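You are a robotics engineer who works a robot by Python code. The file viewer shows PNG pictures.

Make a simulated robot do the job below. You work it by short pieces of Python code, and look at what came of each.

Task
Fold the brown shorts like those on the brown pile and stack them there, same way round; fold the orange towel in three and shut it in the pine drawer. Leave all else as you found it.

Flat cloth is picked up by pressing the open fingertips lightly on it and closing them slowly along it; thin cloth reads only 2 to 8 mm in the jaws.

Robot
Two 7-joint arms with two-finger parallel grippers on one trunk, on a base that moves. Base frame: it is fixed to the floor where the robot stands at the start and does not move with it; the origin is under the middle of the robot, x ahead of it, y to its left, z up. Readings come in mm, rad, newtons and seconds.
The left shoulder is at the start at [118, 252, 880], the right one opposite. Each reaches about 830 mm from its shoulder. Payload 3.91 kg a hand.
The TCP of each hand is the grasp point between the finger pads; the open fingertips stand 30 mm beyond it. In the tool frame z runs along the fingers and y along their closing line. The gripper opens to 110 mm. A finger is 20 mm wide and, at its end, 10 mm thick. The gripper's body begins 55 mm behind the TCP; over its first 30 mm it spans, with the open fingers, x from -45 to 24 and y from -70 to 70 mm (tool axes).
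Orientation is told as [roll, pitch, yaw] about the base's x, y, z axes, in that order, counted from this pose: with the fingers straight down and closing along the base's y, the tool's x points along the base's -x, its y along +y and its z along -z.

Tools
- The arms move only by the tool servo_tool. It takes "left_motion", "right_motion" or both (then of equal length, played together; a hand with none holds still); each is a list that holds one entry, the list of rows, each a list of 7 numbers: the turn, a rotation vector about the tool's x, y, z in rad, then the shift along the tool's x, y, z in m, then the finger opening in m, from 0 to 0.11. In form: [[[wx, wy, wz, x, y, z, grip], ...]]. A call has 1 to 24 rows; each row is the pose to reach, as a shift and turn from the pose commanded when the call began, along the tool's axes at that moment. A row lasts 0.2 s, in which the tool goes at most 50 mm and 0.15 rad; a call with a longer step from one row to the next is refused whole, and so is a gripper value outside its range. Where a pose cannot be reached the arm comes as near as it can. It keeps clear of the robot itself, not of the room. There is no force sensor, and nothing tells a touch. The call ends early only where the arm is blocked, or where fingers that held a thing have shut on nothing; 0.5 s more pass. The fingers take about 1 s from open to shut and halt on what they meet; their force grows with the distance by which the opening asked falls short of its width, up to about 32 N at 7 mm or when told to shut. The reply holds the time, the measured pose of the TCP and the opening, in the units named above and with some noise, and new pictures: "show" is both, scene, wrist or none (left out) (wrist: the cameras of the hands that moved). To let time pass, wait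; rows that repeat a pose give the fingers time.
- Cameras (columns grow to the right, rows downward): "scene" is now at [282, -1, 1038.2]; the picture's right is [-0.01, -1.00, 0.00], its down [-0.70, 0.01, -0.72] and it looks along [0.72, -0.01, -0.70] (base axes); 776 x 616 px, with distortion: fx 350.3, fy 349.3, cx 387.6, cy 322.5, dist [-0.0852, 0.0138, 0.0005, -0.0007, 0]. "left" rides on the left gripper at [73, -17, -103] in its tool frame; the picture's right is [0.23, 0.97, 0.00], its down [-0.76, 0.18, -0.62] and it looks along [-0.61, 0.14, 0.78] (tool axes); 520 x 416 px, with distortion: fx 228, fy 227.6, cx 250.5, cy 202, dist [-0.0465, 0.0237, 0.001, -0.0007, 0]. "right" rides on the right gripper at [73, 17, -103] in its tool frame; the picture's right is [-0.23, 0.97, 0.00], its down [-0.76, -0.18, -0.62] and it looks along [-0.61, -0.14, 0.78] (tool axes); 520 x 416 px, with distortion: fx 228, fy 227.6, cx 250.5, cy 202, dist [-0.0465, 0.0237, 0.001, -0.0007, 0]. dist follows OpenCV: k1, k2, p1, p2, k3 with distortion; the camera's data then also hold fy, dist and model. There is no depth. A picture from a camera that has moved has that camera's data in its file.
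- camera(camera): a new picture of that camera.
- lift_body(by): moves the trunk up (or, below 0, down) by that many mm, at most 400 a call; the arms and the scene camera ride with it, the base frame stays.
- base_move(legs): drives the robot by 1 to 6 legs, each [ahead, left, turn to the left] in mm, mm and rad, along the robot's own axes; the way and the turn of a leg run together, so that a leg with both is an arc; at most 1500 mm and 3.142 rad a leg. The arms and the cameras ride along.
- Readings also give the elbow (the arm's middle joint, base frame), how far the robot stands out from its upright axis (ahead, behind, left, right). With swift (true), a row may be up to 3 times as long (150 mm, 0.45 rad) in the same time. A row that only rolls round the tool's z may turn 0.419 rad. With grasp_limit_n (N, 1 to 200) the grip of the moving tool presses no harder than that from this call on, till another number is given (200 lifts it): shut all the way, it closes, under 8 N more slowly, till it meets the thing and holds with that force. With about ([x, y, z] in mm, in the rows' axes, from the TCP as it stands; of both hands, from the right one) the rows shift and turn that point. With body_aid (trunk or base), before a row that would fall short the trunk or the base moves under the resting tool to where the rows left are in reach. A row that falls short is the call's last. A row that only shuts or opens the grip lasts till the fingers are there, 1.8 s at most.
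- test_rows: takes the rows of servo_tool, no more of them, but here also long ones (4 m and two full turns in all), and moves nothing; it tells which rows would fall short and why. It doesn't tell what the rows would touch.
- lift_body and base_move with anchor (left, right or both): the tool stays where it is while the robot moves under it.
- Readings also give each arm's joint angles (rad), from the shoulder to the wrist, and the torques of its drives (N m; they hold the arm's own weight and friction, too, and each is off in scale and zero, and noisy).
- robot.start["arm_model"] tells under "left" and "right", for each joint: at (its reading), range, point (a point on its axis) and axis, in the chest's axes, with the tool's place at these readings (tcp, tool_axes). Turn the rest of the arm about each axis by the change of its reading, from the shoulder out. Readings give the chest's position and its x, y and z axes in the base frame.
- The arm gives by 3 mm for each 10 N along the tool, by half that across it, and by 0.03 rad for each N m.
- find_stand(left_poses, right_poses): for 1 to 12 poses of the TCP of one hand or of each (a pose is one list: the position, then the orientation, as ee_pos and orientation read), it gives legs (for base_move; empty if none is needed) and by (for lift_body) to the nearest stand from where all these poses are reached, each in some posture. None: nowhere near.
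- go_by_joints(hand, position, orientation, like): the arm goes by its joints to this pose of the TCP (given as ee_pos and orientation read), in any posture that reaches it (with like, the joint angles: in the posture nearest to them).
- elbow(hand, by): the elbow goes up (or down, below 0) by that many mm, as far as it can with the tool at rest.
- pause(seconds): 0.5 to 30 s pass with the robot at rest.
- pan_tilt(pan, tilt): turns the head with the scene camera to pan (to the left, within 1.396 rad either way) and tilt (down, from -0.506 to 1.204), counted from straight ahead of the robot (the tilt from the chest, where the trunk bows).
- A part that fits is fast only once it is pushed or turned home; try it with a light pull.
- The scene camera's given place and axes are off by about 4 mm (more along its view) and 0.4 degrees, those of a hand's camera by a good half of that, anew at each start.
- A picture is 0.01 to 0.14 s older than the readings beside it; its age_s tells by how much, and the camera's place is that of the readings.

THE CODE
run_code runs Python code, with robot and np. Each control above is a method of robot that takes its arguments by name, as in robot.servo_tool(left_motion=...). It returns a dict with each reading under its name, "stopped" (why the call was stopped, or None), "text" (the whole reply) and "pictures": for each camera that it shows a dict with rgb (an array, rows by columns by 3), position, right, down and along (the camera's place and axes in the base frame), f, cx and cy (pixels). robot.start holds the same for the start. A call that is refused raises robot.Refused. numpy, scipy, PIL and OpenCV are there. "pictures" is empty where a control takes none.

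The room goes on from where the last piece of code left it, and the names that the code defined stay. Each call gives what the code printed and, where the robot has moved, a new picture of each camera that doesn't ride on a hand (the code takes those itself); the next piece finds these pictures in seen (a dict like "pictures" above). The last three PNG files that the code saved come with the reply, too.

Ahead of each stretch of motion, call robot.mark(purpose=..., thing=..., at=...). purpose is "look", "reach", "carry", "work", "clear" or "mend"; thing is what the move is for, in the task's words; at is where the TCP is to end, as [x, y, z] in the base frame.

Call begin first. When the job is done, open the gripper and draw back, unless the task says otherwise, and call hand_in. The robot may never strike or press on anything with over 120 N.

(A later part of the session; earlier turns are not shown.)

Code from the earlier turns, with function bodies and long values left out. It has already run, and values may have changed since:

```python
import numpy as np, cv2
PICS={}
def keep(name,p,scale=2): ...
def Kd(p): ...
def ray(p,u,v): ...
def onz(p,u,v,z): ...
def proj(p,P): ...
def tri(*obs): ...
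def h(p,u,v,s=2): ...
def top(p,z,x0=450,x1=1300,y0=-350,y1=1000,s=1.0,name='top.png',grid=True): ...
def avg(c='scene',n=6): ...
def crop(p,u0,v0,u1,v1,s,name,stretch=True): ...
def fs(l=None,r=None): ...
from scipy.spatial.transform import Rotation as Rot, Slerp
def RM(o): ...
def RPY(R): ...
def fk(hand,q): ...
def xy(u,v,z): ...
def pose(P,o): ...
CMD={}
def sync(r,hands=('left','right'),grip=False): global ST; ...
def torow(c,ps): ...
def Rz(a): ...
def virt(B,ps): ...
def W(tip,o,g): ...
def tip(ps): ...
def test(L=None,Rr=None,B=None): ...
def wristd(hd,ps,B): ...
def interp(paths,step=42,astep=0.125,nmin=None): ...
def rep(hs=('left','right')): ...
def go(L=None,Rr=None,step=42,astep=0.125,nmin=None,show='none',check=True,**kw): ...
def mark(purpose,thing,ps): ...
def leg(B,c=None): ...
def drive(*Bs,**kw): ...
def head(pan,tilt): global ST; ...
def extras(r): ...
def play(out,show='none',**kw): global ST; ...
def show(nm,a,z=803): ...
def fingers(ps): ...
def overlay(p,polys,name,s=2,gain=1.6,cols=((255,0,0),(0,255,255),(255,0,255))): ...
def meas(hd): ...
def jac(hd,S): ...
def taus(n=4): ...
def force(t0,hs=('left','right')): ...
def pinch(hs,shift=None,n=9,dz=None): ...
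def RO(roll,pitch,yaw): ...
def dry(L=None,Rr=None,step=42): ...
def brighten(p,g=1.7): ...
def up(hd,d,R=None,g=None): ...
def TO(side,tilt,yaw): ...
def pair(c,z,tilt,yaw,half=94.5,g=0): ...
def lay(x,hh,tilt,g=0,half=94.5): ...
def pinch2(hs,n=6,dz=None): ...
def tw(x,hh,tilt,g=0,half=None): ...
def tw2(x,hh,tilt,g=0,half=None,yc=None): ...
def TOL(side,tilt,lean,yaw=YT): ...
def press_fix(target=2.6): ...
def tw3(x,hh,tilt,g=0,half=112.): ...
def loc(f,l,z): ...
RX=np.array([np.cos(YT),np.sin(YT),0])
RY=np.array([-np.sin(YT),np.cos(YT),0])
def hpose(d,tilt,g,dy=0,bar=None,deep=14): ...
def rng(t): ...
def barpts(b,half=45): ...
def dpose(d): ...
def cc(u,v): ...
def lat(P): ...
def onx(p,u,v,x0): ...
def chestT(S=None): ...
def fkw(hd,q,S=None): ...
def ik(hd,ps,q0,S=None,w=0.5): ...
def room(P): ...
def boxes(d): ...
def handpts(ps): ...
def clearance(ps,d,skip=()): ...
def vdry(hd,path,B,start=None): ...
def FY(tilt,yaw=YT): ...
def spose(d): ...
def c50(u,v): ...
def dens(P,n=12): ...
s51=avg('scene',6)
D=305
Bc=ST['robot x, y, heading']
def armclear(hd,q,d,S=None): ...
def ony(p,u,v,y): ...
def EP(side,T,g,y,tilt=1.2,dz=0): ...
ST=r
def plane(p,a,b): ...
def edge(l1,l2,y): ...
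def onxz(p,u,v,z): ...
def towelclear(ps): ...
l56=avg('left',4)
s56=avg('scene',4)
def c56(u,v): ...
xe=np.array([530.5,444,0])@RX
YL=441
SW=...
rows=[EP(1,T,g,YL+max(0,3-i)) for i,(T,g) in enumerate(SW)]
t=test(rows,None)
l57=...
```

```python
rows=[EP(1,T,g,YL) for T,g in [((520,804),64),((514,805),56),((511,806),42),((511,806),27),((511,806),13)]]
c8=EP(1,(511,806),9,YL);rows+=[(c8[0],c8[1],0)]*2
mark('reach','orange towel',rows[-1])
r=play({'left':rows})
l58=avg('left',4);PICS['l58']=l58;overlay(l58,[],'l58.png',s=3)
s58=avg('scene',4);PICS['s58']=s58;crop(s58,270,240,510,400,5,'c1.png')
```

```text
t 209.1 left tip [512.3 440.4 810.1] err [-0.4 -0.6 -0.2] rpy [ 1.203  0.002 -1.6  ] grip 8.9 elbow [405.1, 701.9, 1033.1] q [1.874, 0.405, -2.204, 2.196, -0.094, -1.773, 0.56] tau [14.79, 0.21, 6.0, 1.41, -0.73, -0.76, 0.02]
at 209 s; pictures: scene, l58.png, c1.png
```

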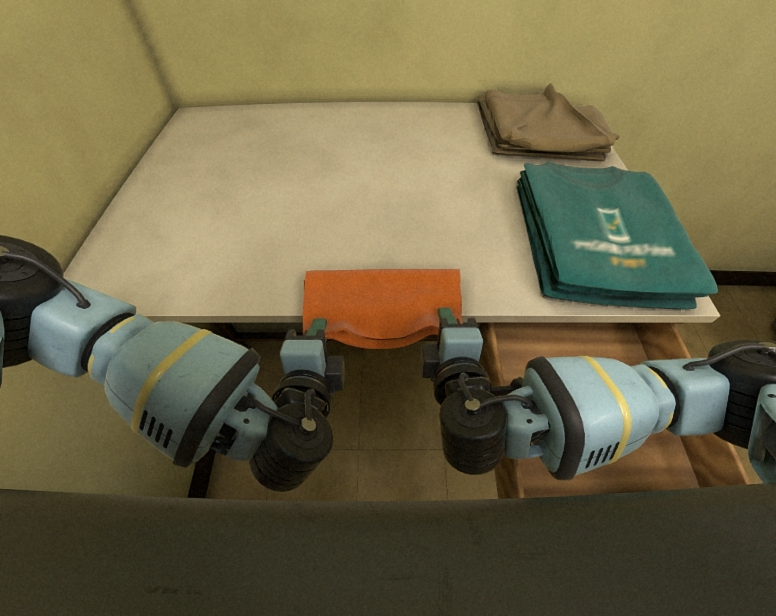

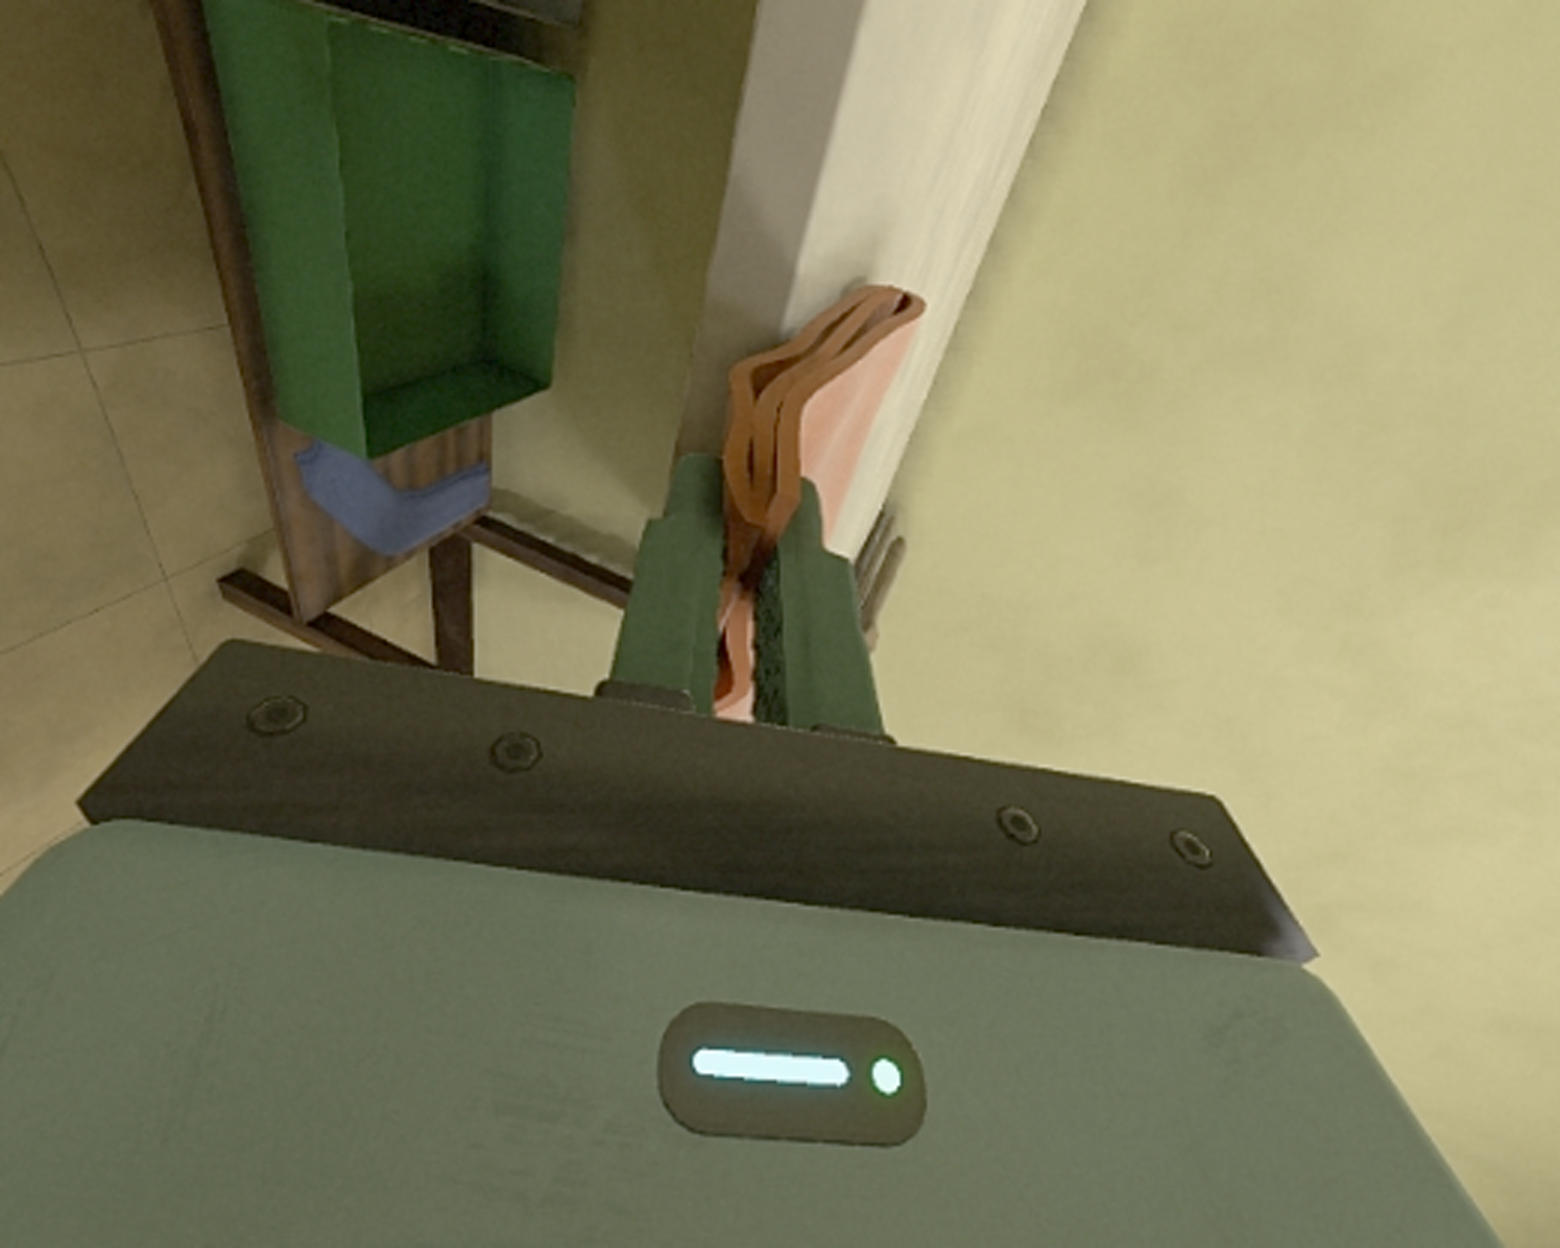

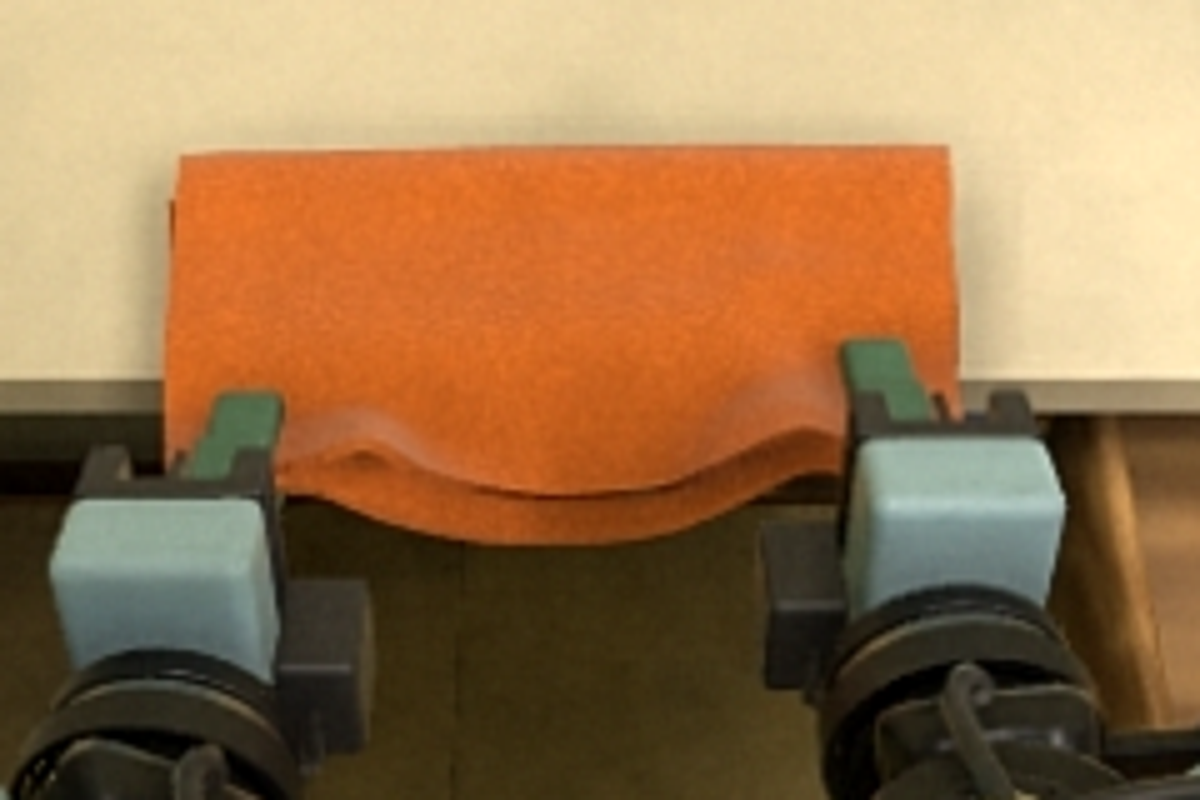

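```python
GL,GR=CMD['left'],CMD['right']
C0=(tip(GL)+tip(GR))/2;print(C0)
def both(c,tilt,spread=1.5,g=0):
    "the two hands as one body; c = middle of the fingertips"
    M=Rot.from_rotvec(RY*(1.2-tilt)).as_matrix();o=[]
    for G,s in((GL,1),(GR,-1)):
        o.append(W(np.array(c,float)+M@(tip(G)-C0)+s*spread*RY,M@G[1],g))
    return o
def along(x,z,c0=None):
    c0=C0 if c0 is None else c0
    p=c0+(x-c0[0])/RX[0]*RX;return np.array([p[0],p[1],z])
lift=[both(along(508,842),1.05),both(along(482,882),0.82),both(along(442,898),0.6)]
print([x[:,2].round(2) for x in (lift[-1][0][1],lift[-1][1][1])],[wristd(hd,lift[-1][i],Bc) for i,hd in enumerate(('left','right'))])
mark('carry','orange towel',lift[-1][1])
go([a for a,b in lift],[b for a,b in lift],step=24,astep=0.1)
l59=avg('left',3);PICS['l59']=l59;overlay(l59,[],'l59.png',s=2)
r59=avg('right',3);PICS['r59']=r59;overlay(r59,[],'r59.png',s=2)
```

```text
[516.63  341.951 806.694]
[array([ 0.56, -0.02, -0.83]), array([ 0.56, -0.02, -0.83])] [272, 285]
t 211.0 left tip [440.1 443.7 904.2] err [-1.3 -0.9 -0.7] rpy [ 0.606  0.002 -1.602] grip 8.5 elbow [399.0, 742.0, 1122.0] q [2.117, 0.55, -1.728, 2.461, 0.923, -1.672, 0.349] tau [13.82, 0.45, 6.36, -1.14, -0.35, -0.45, 0.01]
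t 211.0 right tip [442.4 243.7 890.7] err [-0.4 -0.2 -0.5] rpy [-0.604 -0.002  1.546] grip 8.1 elbow [355.9, -52.9, 1010.2] q [1.705, 0.532, -1.393, 2.416, 0.728, -1.895, 0.077] tau [12.58, 0.19, 6.99, 0.84, -0.46, -0.04, -0.16]
at 212 s; pictures: scene, l59.png, r59.png
```

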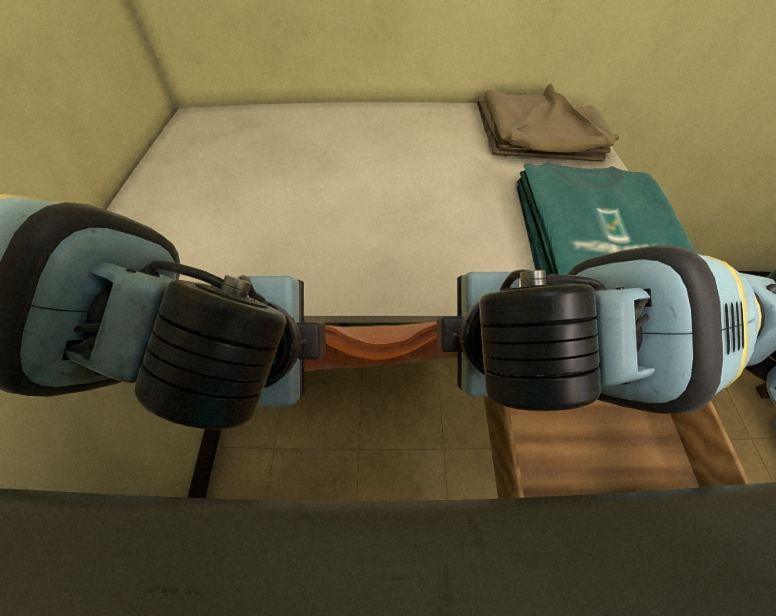

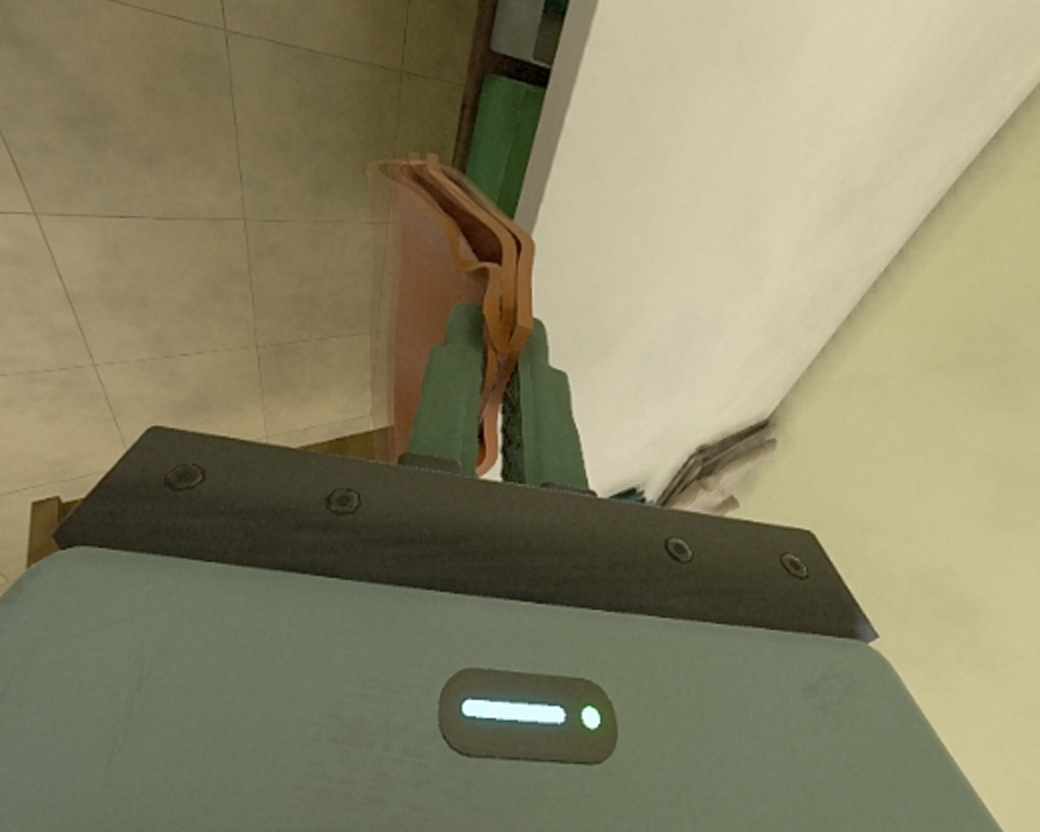

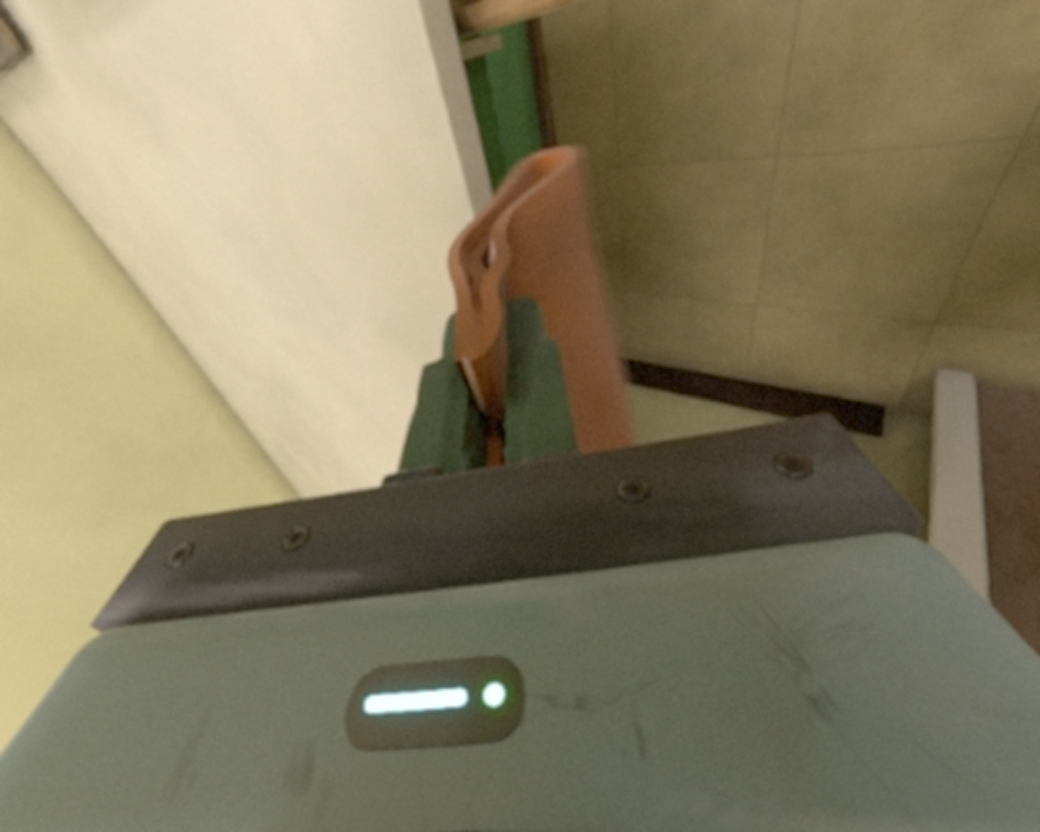

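```python
r59=avg('right',2);l59=avg('left',2)
def orange(p):
    a=p['rgb'].astype(float);return (a[...,0]>1.55*a[...,1])&(a[...,0]>1.9*a[...,2])&(a[...,0]>45)
for p,y in((r59,213),(l59,473)):
    m=orange(p);m[:50]=0;m[:,:170]=0;m[:,340:]=0;v,u=np.nonzero(m);i=np.argmin(v);print((u[i],v[i]),ony(p,u[i],v[i],y).round())
print(ony(*h(PICS['r59'],578,150),213).round(),ony(*h(PICS['l59'],385,165),473).round())
Bc=np.array(ST['robot x, y, heading'])
cn=(tip(meas('left'))+tip(meas('right')))/2
sh=-room(cn)[0,1];print(sh)
B3=(Bc[0]+sh*RY[0]+6,Bc[1]+sh*RY[1],Bc[2])
mark('carry','orange towel',CMD['right'][0]+sh*RY+[6,0,0])
drive(B3)
s60=avg('scene',3);keep('s60',s60)
l60=avg('left',2);PICS['l60']=l60;overlay(l60,[],'l60.png',s=2)
r60=avg('right',2);PICS['r60']=r60;overlay(r60,[],'r60.png',s=2)
print(room((tip(meas('left'))+tip(meas('right')))/2))
```

```text
(np.int64(278), np.int64(72)) [486. 213. 764.]
(np.int64(213), np.int64(78)) [458. 473. 809.]
[463. 213. 785.] [432. 473. 826.]
-356.22821737697035
base [11.1, -1.1, -0.028] dt 5.4 None [] chest [63.9, -0.7, 1123.1] out [440.0, 300.0, 470.0, 460.0]
t 216.4 left tip [435.   93.1 904. ] err [0. 0. 0.] rpy [ 0.604  0.002 -1.597] grip 8.5 elbow [392.2, 391.1, 1122.0] q [2.117, 0.553, -1.728, 2.461, 0.923, -1.669, 0.344] tau [14.27, 0.12, 6.43, -1.03, -0.53, -0.38, -0.02]
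t 216.4 right tip [ 438.4 -107.9  891.1] err [0. 0. 0.] rpy [-0.6   -0.002  1.552] grip 8.1 elbow [353.0, -406.0, 1010.1] q [1.705, 0.534, -1.389, 2.414, 0.733, -1.894, 0.073] tau [13.04, -0.38, 6.67, 0.93, -0.52, -0.24, -0.08]
[[-82.456   5.146 897.574]]
at 217 s; pictures: scene, s60.png, l60.png, r60.png
```

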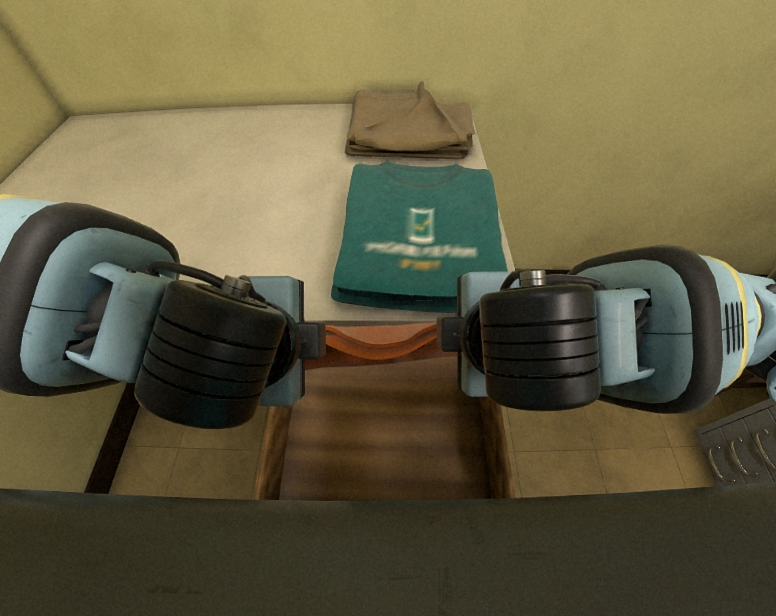

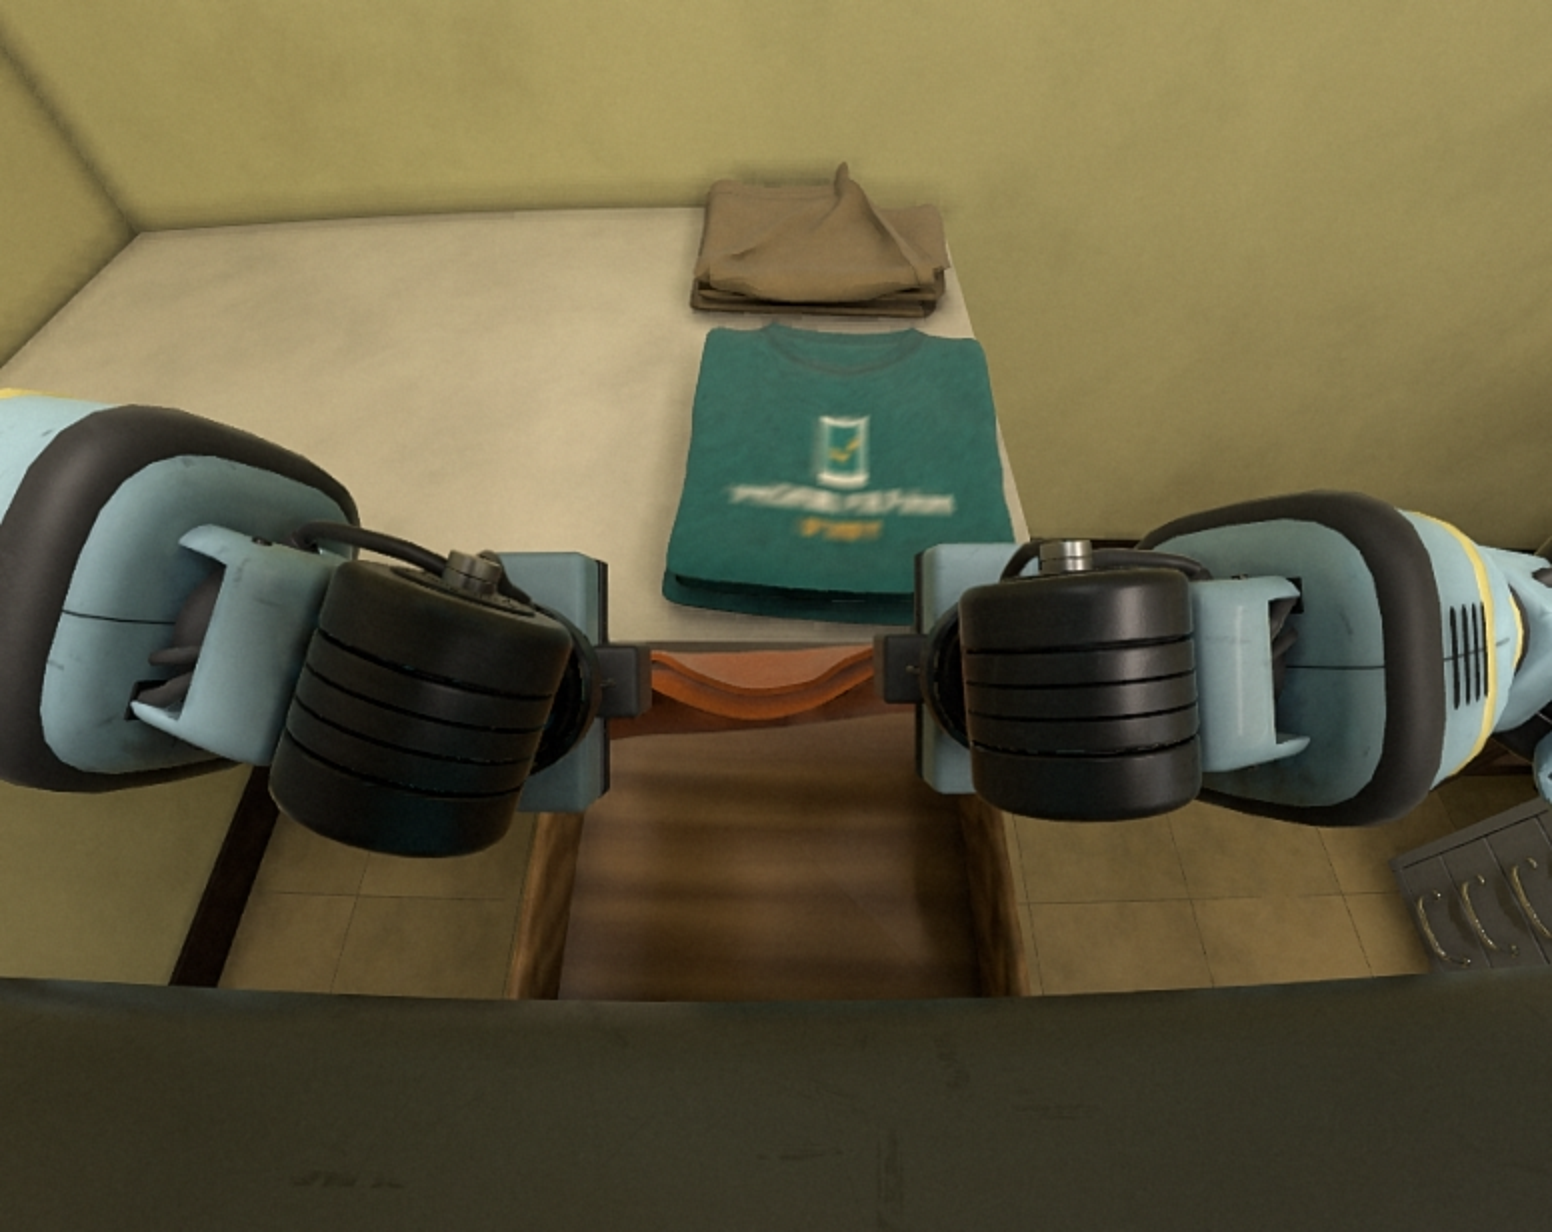

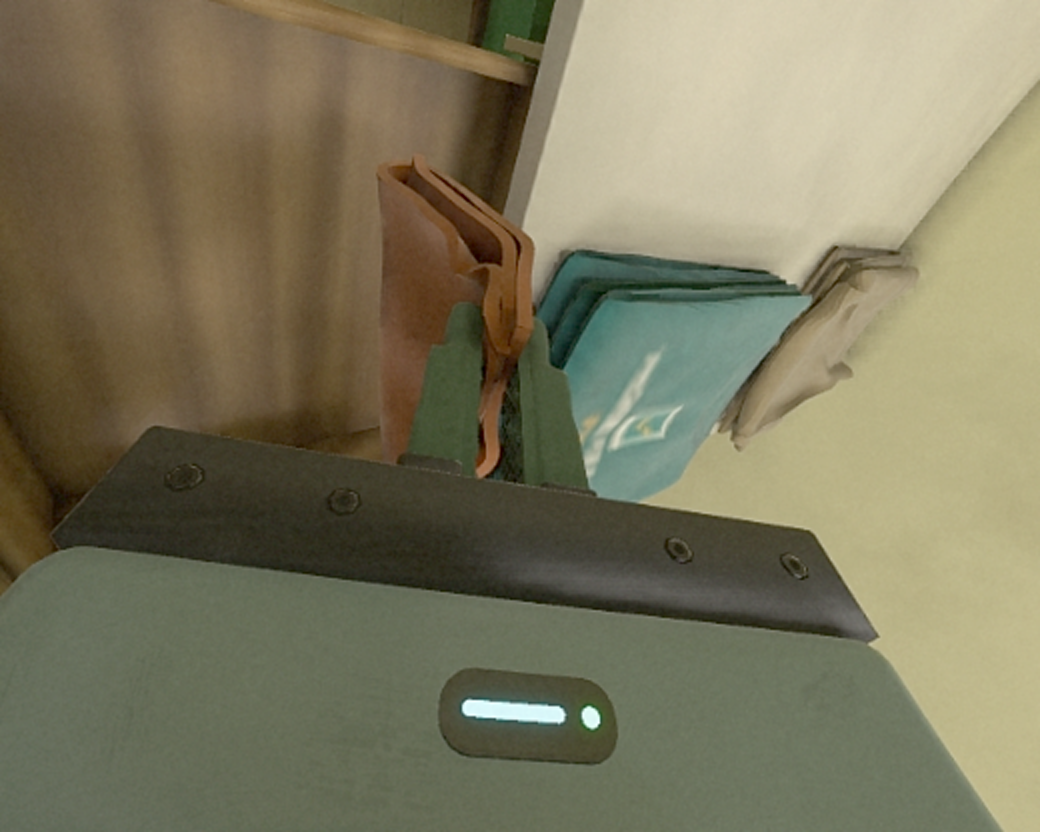

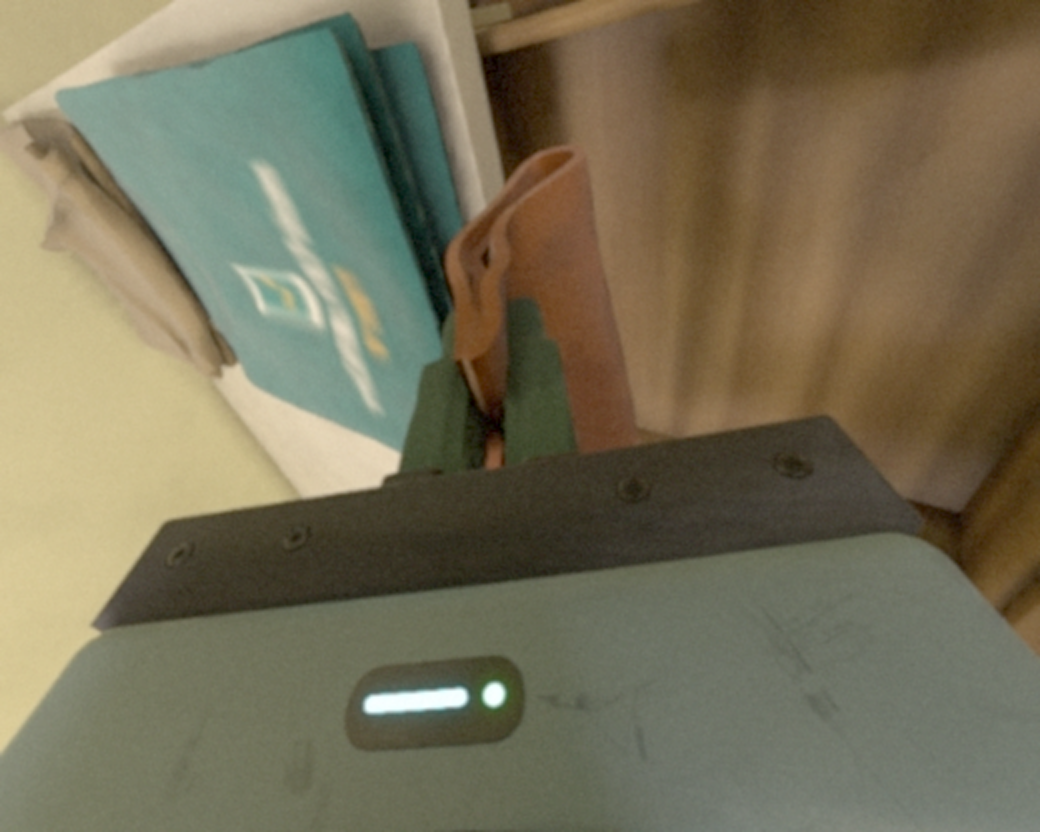

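```python
sync(ST)
GL,GR=CMD['left'],CMD['right'];C0=(tip(GL)+tip(GR))/2;Bc=ST['robot x, y, heading']
def both(x,z,tilt,lev=0.,g=0,dy=-5):
    M=Rot.from_rotvec(RY*(0.6-tilt)).as_matrix();c=along(x,z,C0)+dy*RY;o=[]
    for G,s in((GL,1),(GR,-1)):
        o.append(W(c+M@(tip(G)-C0)-s*lev*np.array([0,0,1.]),M@G[1],g))
    return o
lay=[both(458,835,0.65),both(478,788,0.68),both(468,766,0.66,1),both(442,738,0.6,2),both(416,712,0.54,3),both(398,694,0.5,3.5)]
o=interp({'left':[a for a,b in lay],'right':[b for a,b in lay]},step=[36,28,18,20,20,16])
qs={hd:np.array(ST[hd+'_joint angles']) for hd in o}
for a,b in zip(o['left'],o['right']):
    for hd,x in(('left',a),('right',b)): qs[hd],e=ik(hd,x,qs[hd])
    print(tip(a).round(),tip(b).round(),clearance(a,D),clearance(b,D),armclear('left',qs['left'],D),armclear('right',qs['right'],D))
print(test(o['left'],o['right']))
# floor of the drawer from two scene pictures: the right inner bottom edge
def pl(p,a,b):
    o_,r1=ray(*h(p,*a));_,r2=ray(*h(p,*b));n=np.cross(r1,r2);return n,n@o_
A1=pl(s51,(1272,652),(1398,970));A2=pl(s60,(962,810),(980,990))
print(np.linalg.solve(np.array([A1[0],A2[0],[1,0,0]]),[A1[1],A2[1],400]))
crop(s60,470,385,540,505,8,'c1.png');crop(s51,620,315,760,495,6,'c2.png')
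```

```text
[445.  89. 871.] [ 449. -112.  858.] (73, 'teal') (59, 'teal') (221, 'teal', [394.0, 387.0, 1101.0]) (181, 'teal', [342.0, -415.0, 997.0])
[456.  87. 841.] [ 460. -114.  829.] (59, 'teal') (48, 'teal') (195, 'teal', [394.0, 383.0, 1083.0]) (168, 'teal', [334.0, -419.0, 985.0])
[468.  87. 815.] [ 472. -114.  803.] (43, 'table') (29, 'table') (170, 'teal', [393.0, 382.0, 1069.0]) (152, 'wr', [329.0, -420.0, 976.0])
[476.  87. 794.] [ 480. -114.  782.] (31, 'table') (20, 'table') (151, 'wl', [392.0, 380.0, 1056.0]) (132, 'wr', [325.0, -420.0, 968.0])
[470.  87. 778.] [ 474. -114.  767.] (36, 'table') (26, 'table') (138, 'wl', [391.0, 378.0, 1047.0]) (121, 'wr', [321.0, -419.0, 961.0])
[460.  87. 763.] [ 464. -114.  753.] (46, 'table') (38, 'table') (127, 'wl', [389.0, 376.0, 1038.0]) (111, 'wr', [317.0, -419.0, 955.0])
[446.  88. 749.] [ 450. -113.  740.] (45, 'wl') (41, 'wr') (115, 'front', [387.0, 375.0, 1028.0]) (101, 'wr', [313.0, -418.0, 948.0])
[433.  88. 734.] [ 436. -113.  726.] (42, 'wl') (40, 'wr') (102, 'front', [385.0, 373.0, 1019.0]) (92, 'wr', [308.0, -418.0, 941.0])
[419.  89. 720.] [ 422. -112.  713.] (38, 'wl') (30, 'wr') (89, 'front', [383.0, 371.0, 1010.0]) (83, 'wr', [303.0, -417.0, 934.0])
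[407.  89. 708.] [ 410. -112.  701.] (29, 'wl') (22, 'wr') (78, 'front', [380.0, 370.0, 1001.0]) (75, 'wr', [299.0, -417.0, 928.0])
[397.  89. 697.] [ 399. -112.  691.] (19, 'floor') (12, 'floor') (68, 'front', [378.0, 369.0, 994.0]) (66, 'front', [295.0, -416.0, 923.0])
every row is in reach
[ 400.    -175.243  678.356]
at 217 s; pictures: scene, c1.png, c2.png
```

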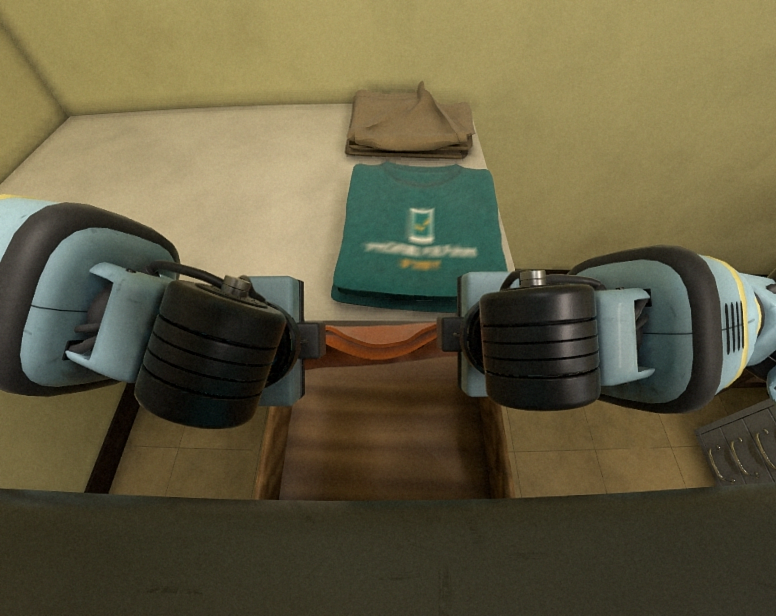

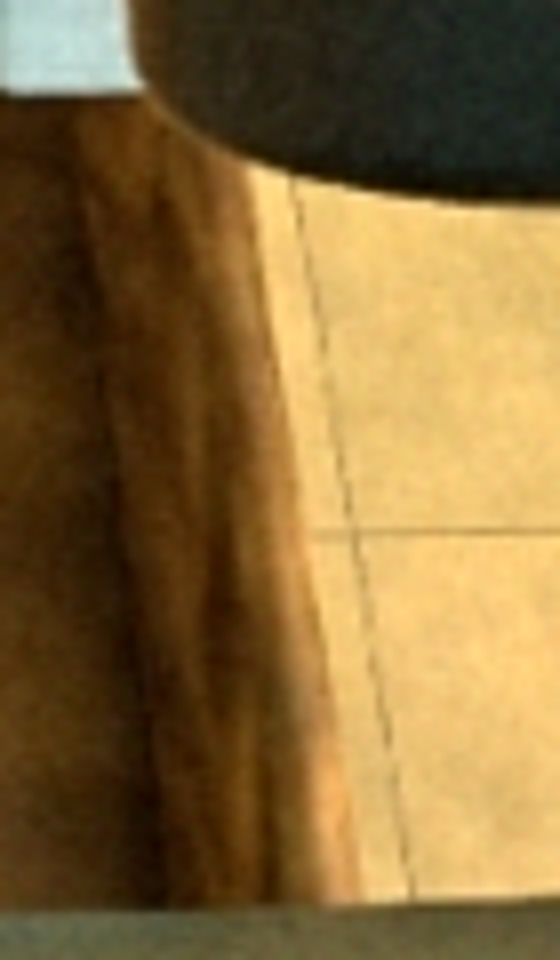

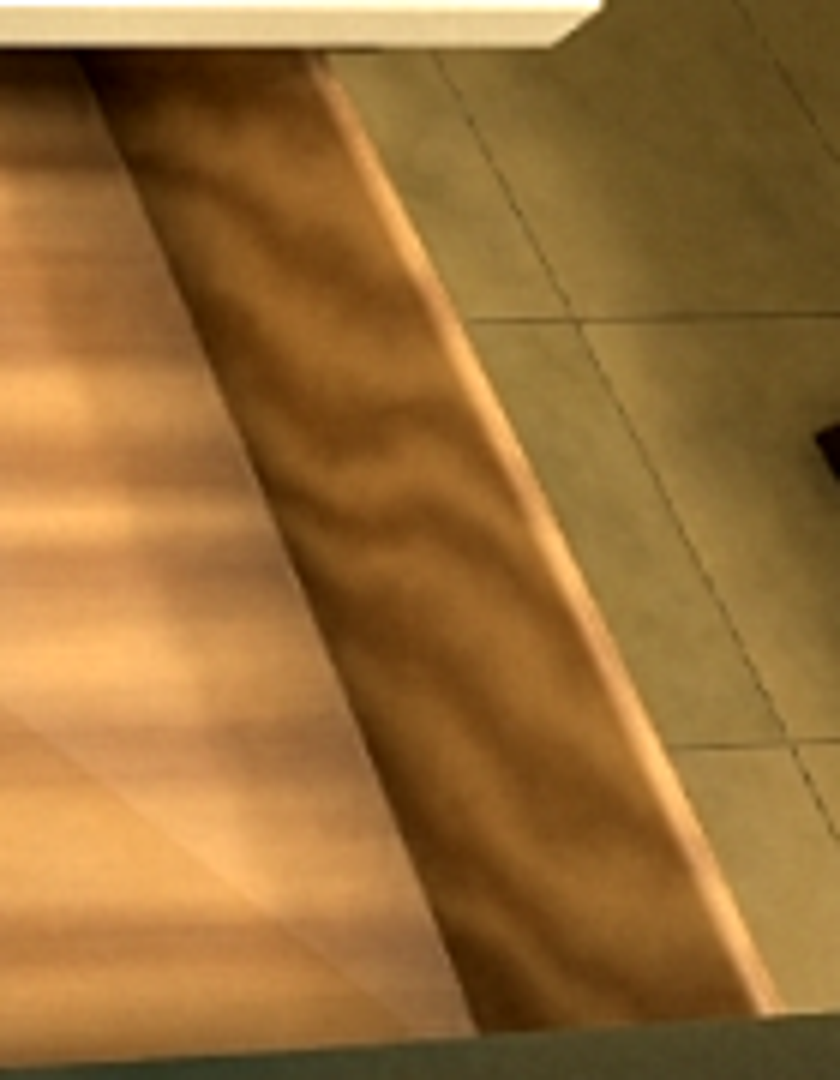

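```python
lay1=[both(460,835,0.65),both(482,792,0.68),both(474,777,0.68,0.5),both(452,766,0.66,1),both(428,750,0.62,2)]
lay2=[both(406,727,0.57,3),both(393,707,0.52,3.5),both(388,696,0.5,3.5)]
print([(clearance(a,D,('floor',)),clearance(b,D,('floor',))) for a,b in lay1+lay2])
mark('carry','orange towel',lay2[-1][1])
go([a for a,b in lay1],[b for a,b in lay1],step=[34,26,14,20,22])
l61=avg('left',2);PICS['l61']=l61;overlay(l61,[],'l61.png',s=2,gain=1.9)
r61=avg('right',2);PICS['r61']=r61;overlay(r61,[],'r61.png',s=2,gain=1.9)
```

```text
[((57, 'teal'), (46, 'teal')), ((27, 'table'), (16, 'table')), ((35, 'table'), (24, 'table')), ((53, 'wl'), (46, 'table')), ((47, 'wl'), (42, 'wr')), ((42, 'wl'), (39, 'wr')), ((31, 'wl'), (24, 'wr')), ((23, 'wl'), (16, 'wr'))]
t 218.8 left tip [426.  87. 754.] err [ 0.  -1.3 -0.4] rpy [ 0.625 -0.002 -1.597] grip 8.5 elbow [385.8, 372.9, 1020.9] q [1.81, 0.487, -2.011, 2.295, 0.431, -1.578, 0.433] tau [14.07, 0.84, 6.3, 1.29, -0.42, -0.46, 0.02]
t 218.8 right tip [ 430.1 -113.2  745.5] err [ 0.3 -0.7 -0.2] rpy [-0.621 -0.005  1.554] grip 8.1 elbow [316.9, -419.1, 953.0] q [1.515, 0.581, -1.717, 2.26, 0.307, -1.621, 0.141] tau [11.95, 0.56, 6.42, 3.18, -0.53, -0.07, -0.17]
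at 219 s; pictures: scene, l61.png, r61.png
```

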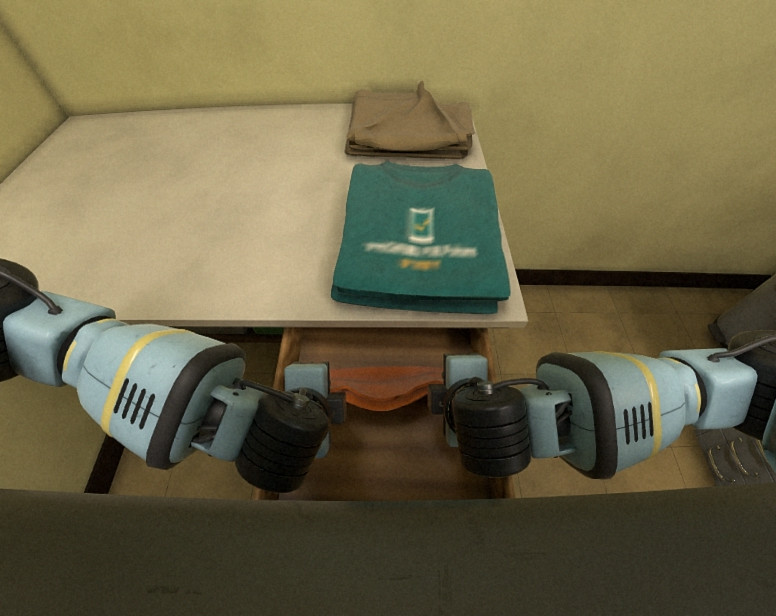

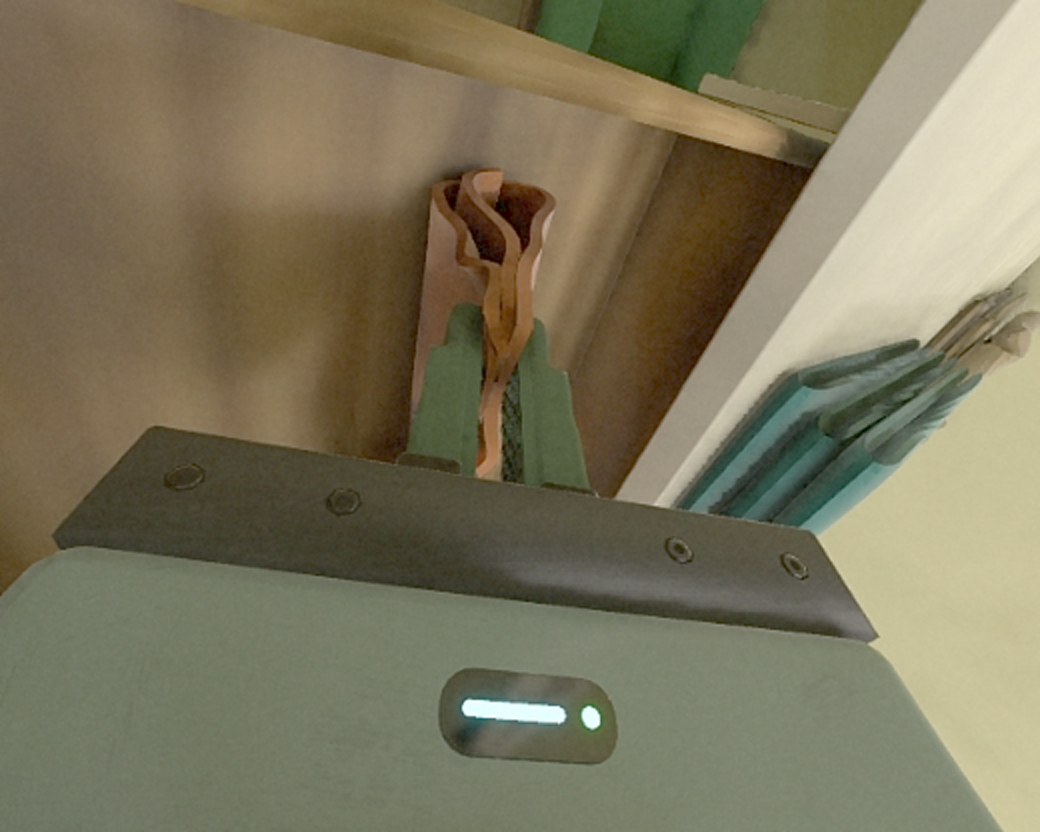

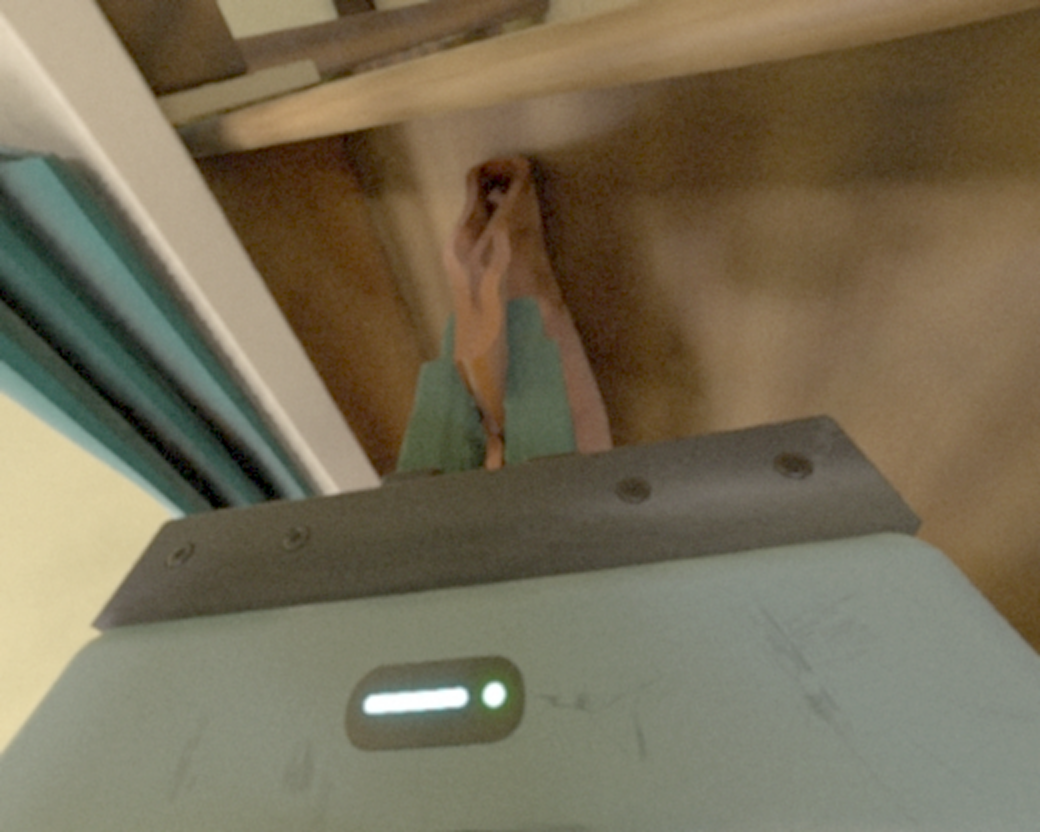

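```python
for z in (680,690): print(z,[onz(*h(l61,*uv),z).round().tolist() for uv in ((434,190),(555,200),(500,172),(412,430))],[onz(*h(r61,*uv),z).round().tolist() for uv in ((470,175),(530,160),(555,290),(610,440))])
print([ony(*h(l61,*uv),119).round().tolist() for uv in ((434,190),(555,200),(500,172),(462,255),(505,300))])
print('back wall',[onz(*h(l61,*uv),676).round().tolist() for uv in ((680,137),(575,375))],[onz(*h(r61,*uv),674).round().tolist() for uv in ((345,150),(430,350))])
q=avg('left',6);q['rgb']=(255*(q['rgb']/255.)**(1/1.9)).astype('u1');crop(q,190,70,310,200,8,'c1.png')
q=avg('right',10);q['rgb']=(255*(q['rgb']/255.)**(1/1.9)).astype('u1');crop(q,200,65,320,230,7,'c2.png')
s61=avg('scene',6);crop(s61,290,340,490,440,6,'c3.png')
```

```text
680 [[439.0, 108.0, 680.0], [508.0, 105.0, 680.0], [471.0, 116.0, 680.0], [442.0, -31.0, 680.0]] [[483.0, -148.0, 680.0], [451.0, -150.0, 680.0], [451.0, -94.0, 680.0], [434.0, -3.0, 680.0]]
690 [[433.0, 111.0, 690.0], [498.0, 108.0, 690.0], [463.0, 119.0, 690.0], [436.0, -20.0, 690.0]] [[474.0, -150.0, 690.0], [444.0, -153.0, 690.0], [444.0, -100.0, 690.0], [428.0, -14.0, 690.0]]
[[418.0, 119.0, 714.0], [466.0, 119.0, 722.0], [463.0, 119.0, 690.0], [400.0, 119.0, 763.0], [397.0, 119.0, 785.0]]
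back wall [[596.0, 140.0, 676.0], [584.0, -29.0, 676.0]] [[571.0, -166.0, 674.0], [567.0, -38.0, 674.0]]
at 219 s; pictures: c1.png, c2.png, c3.png
```

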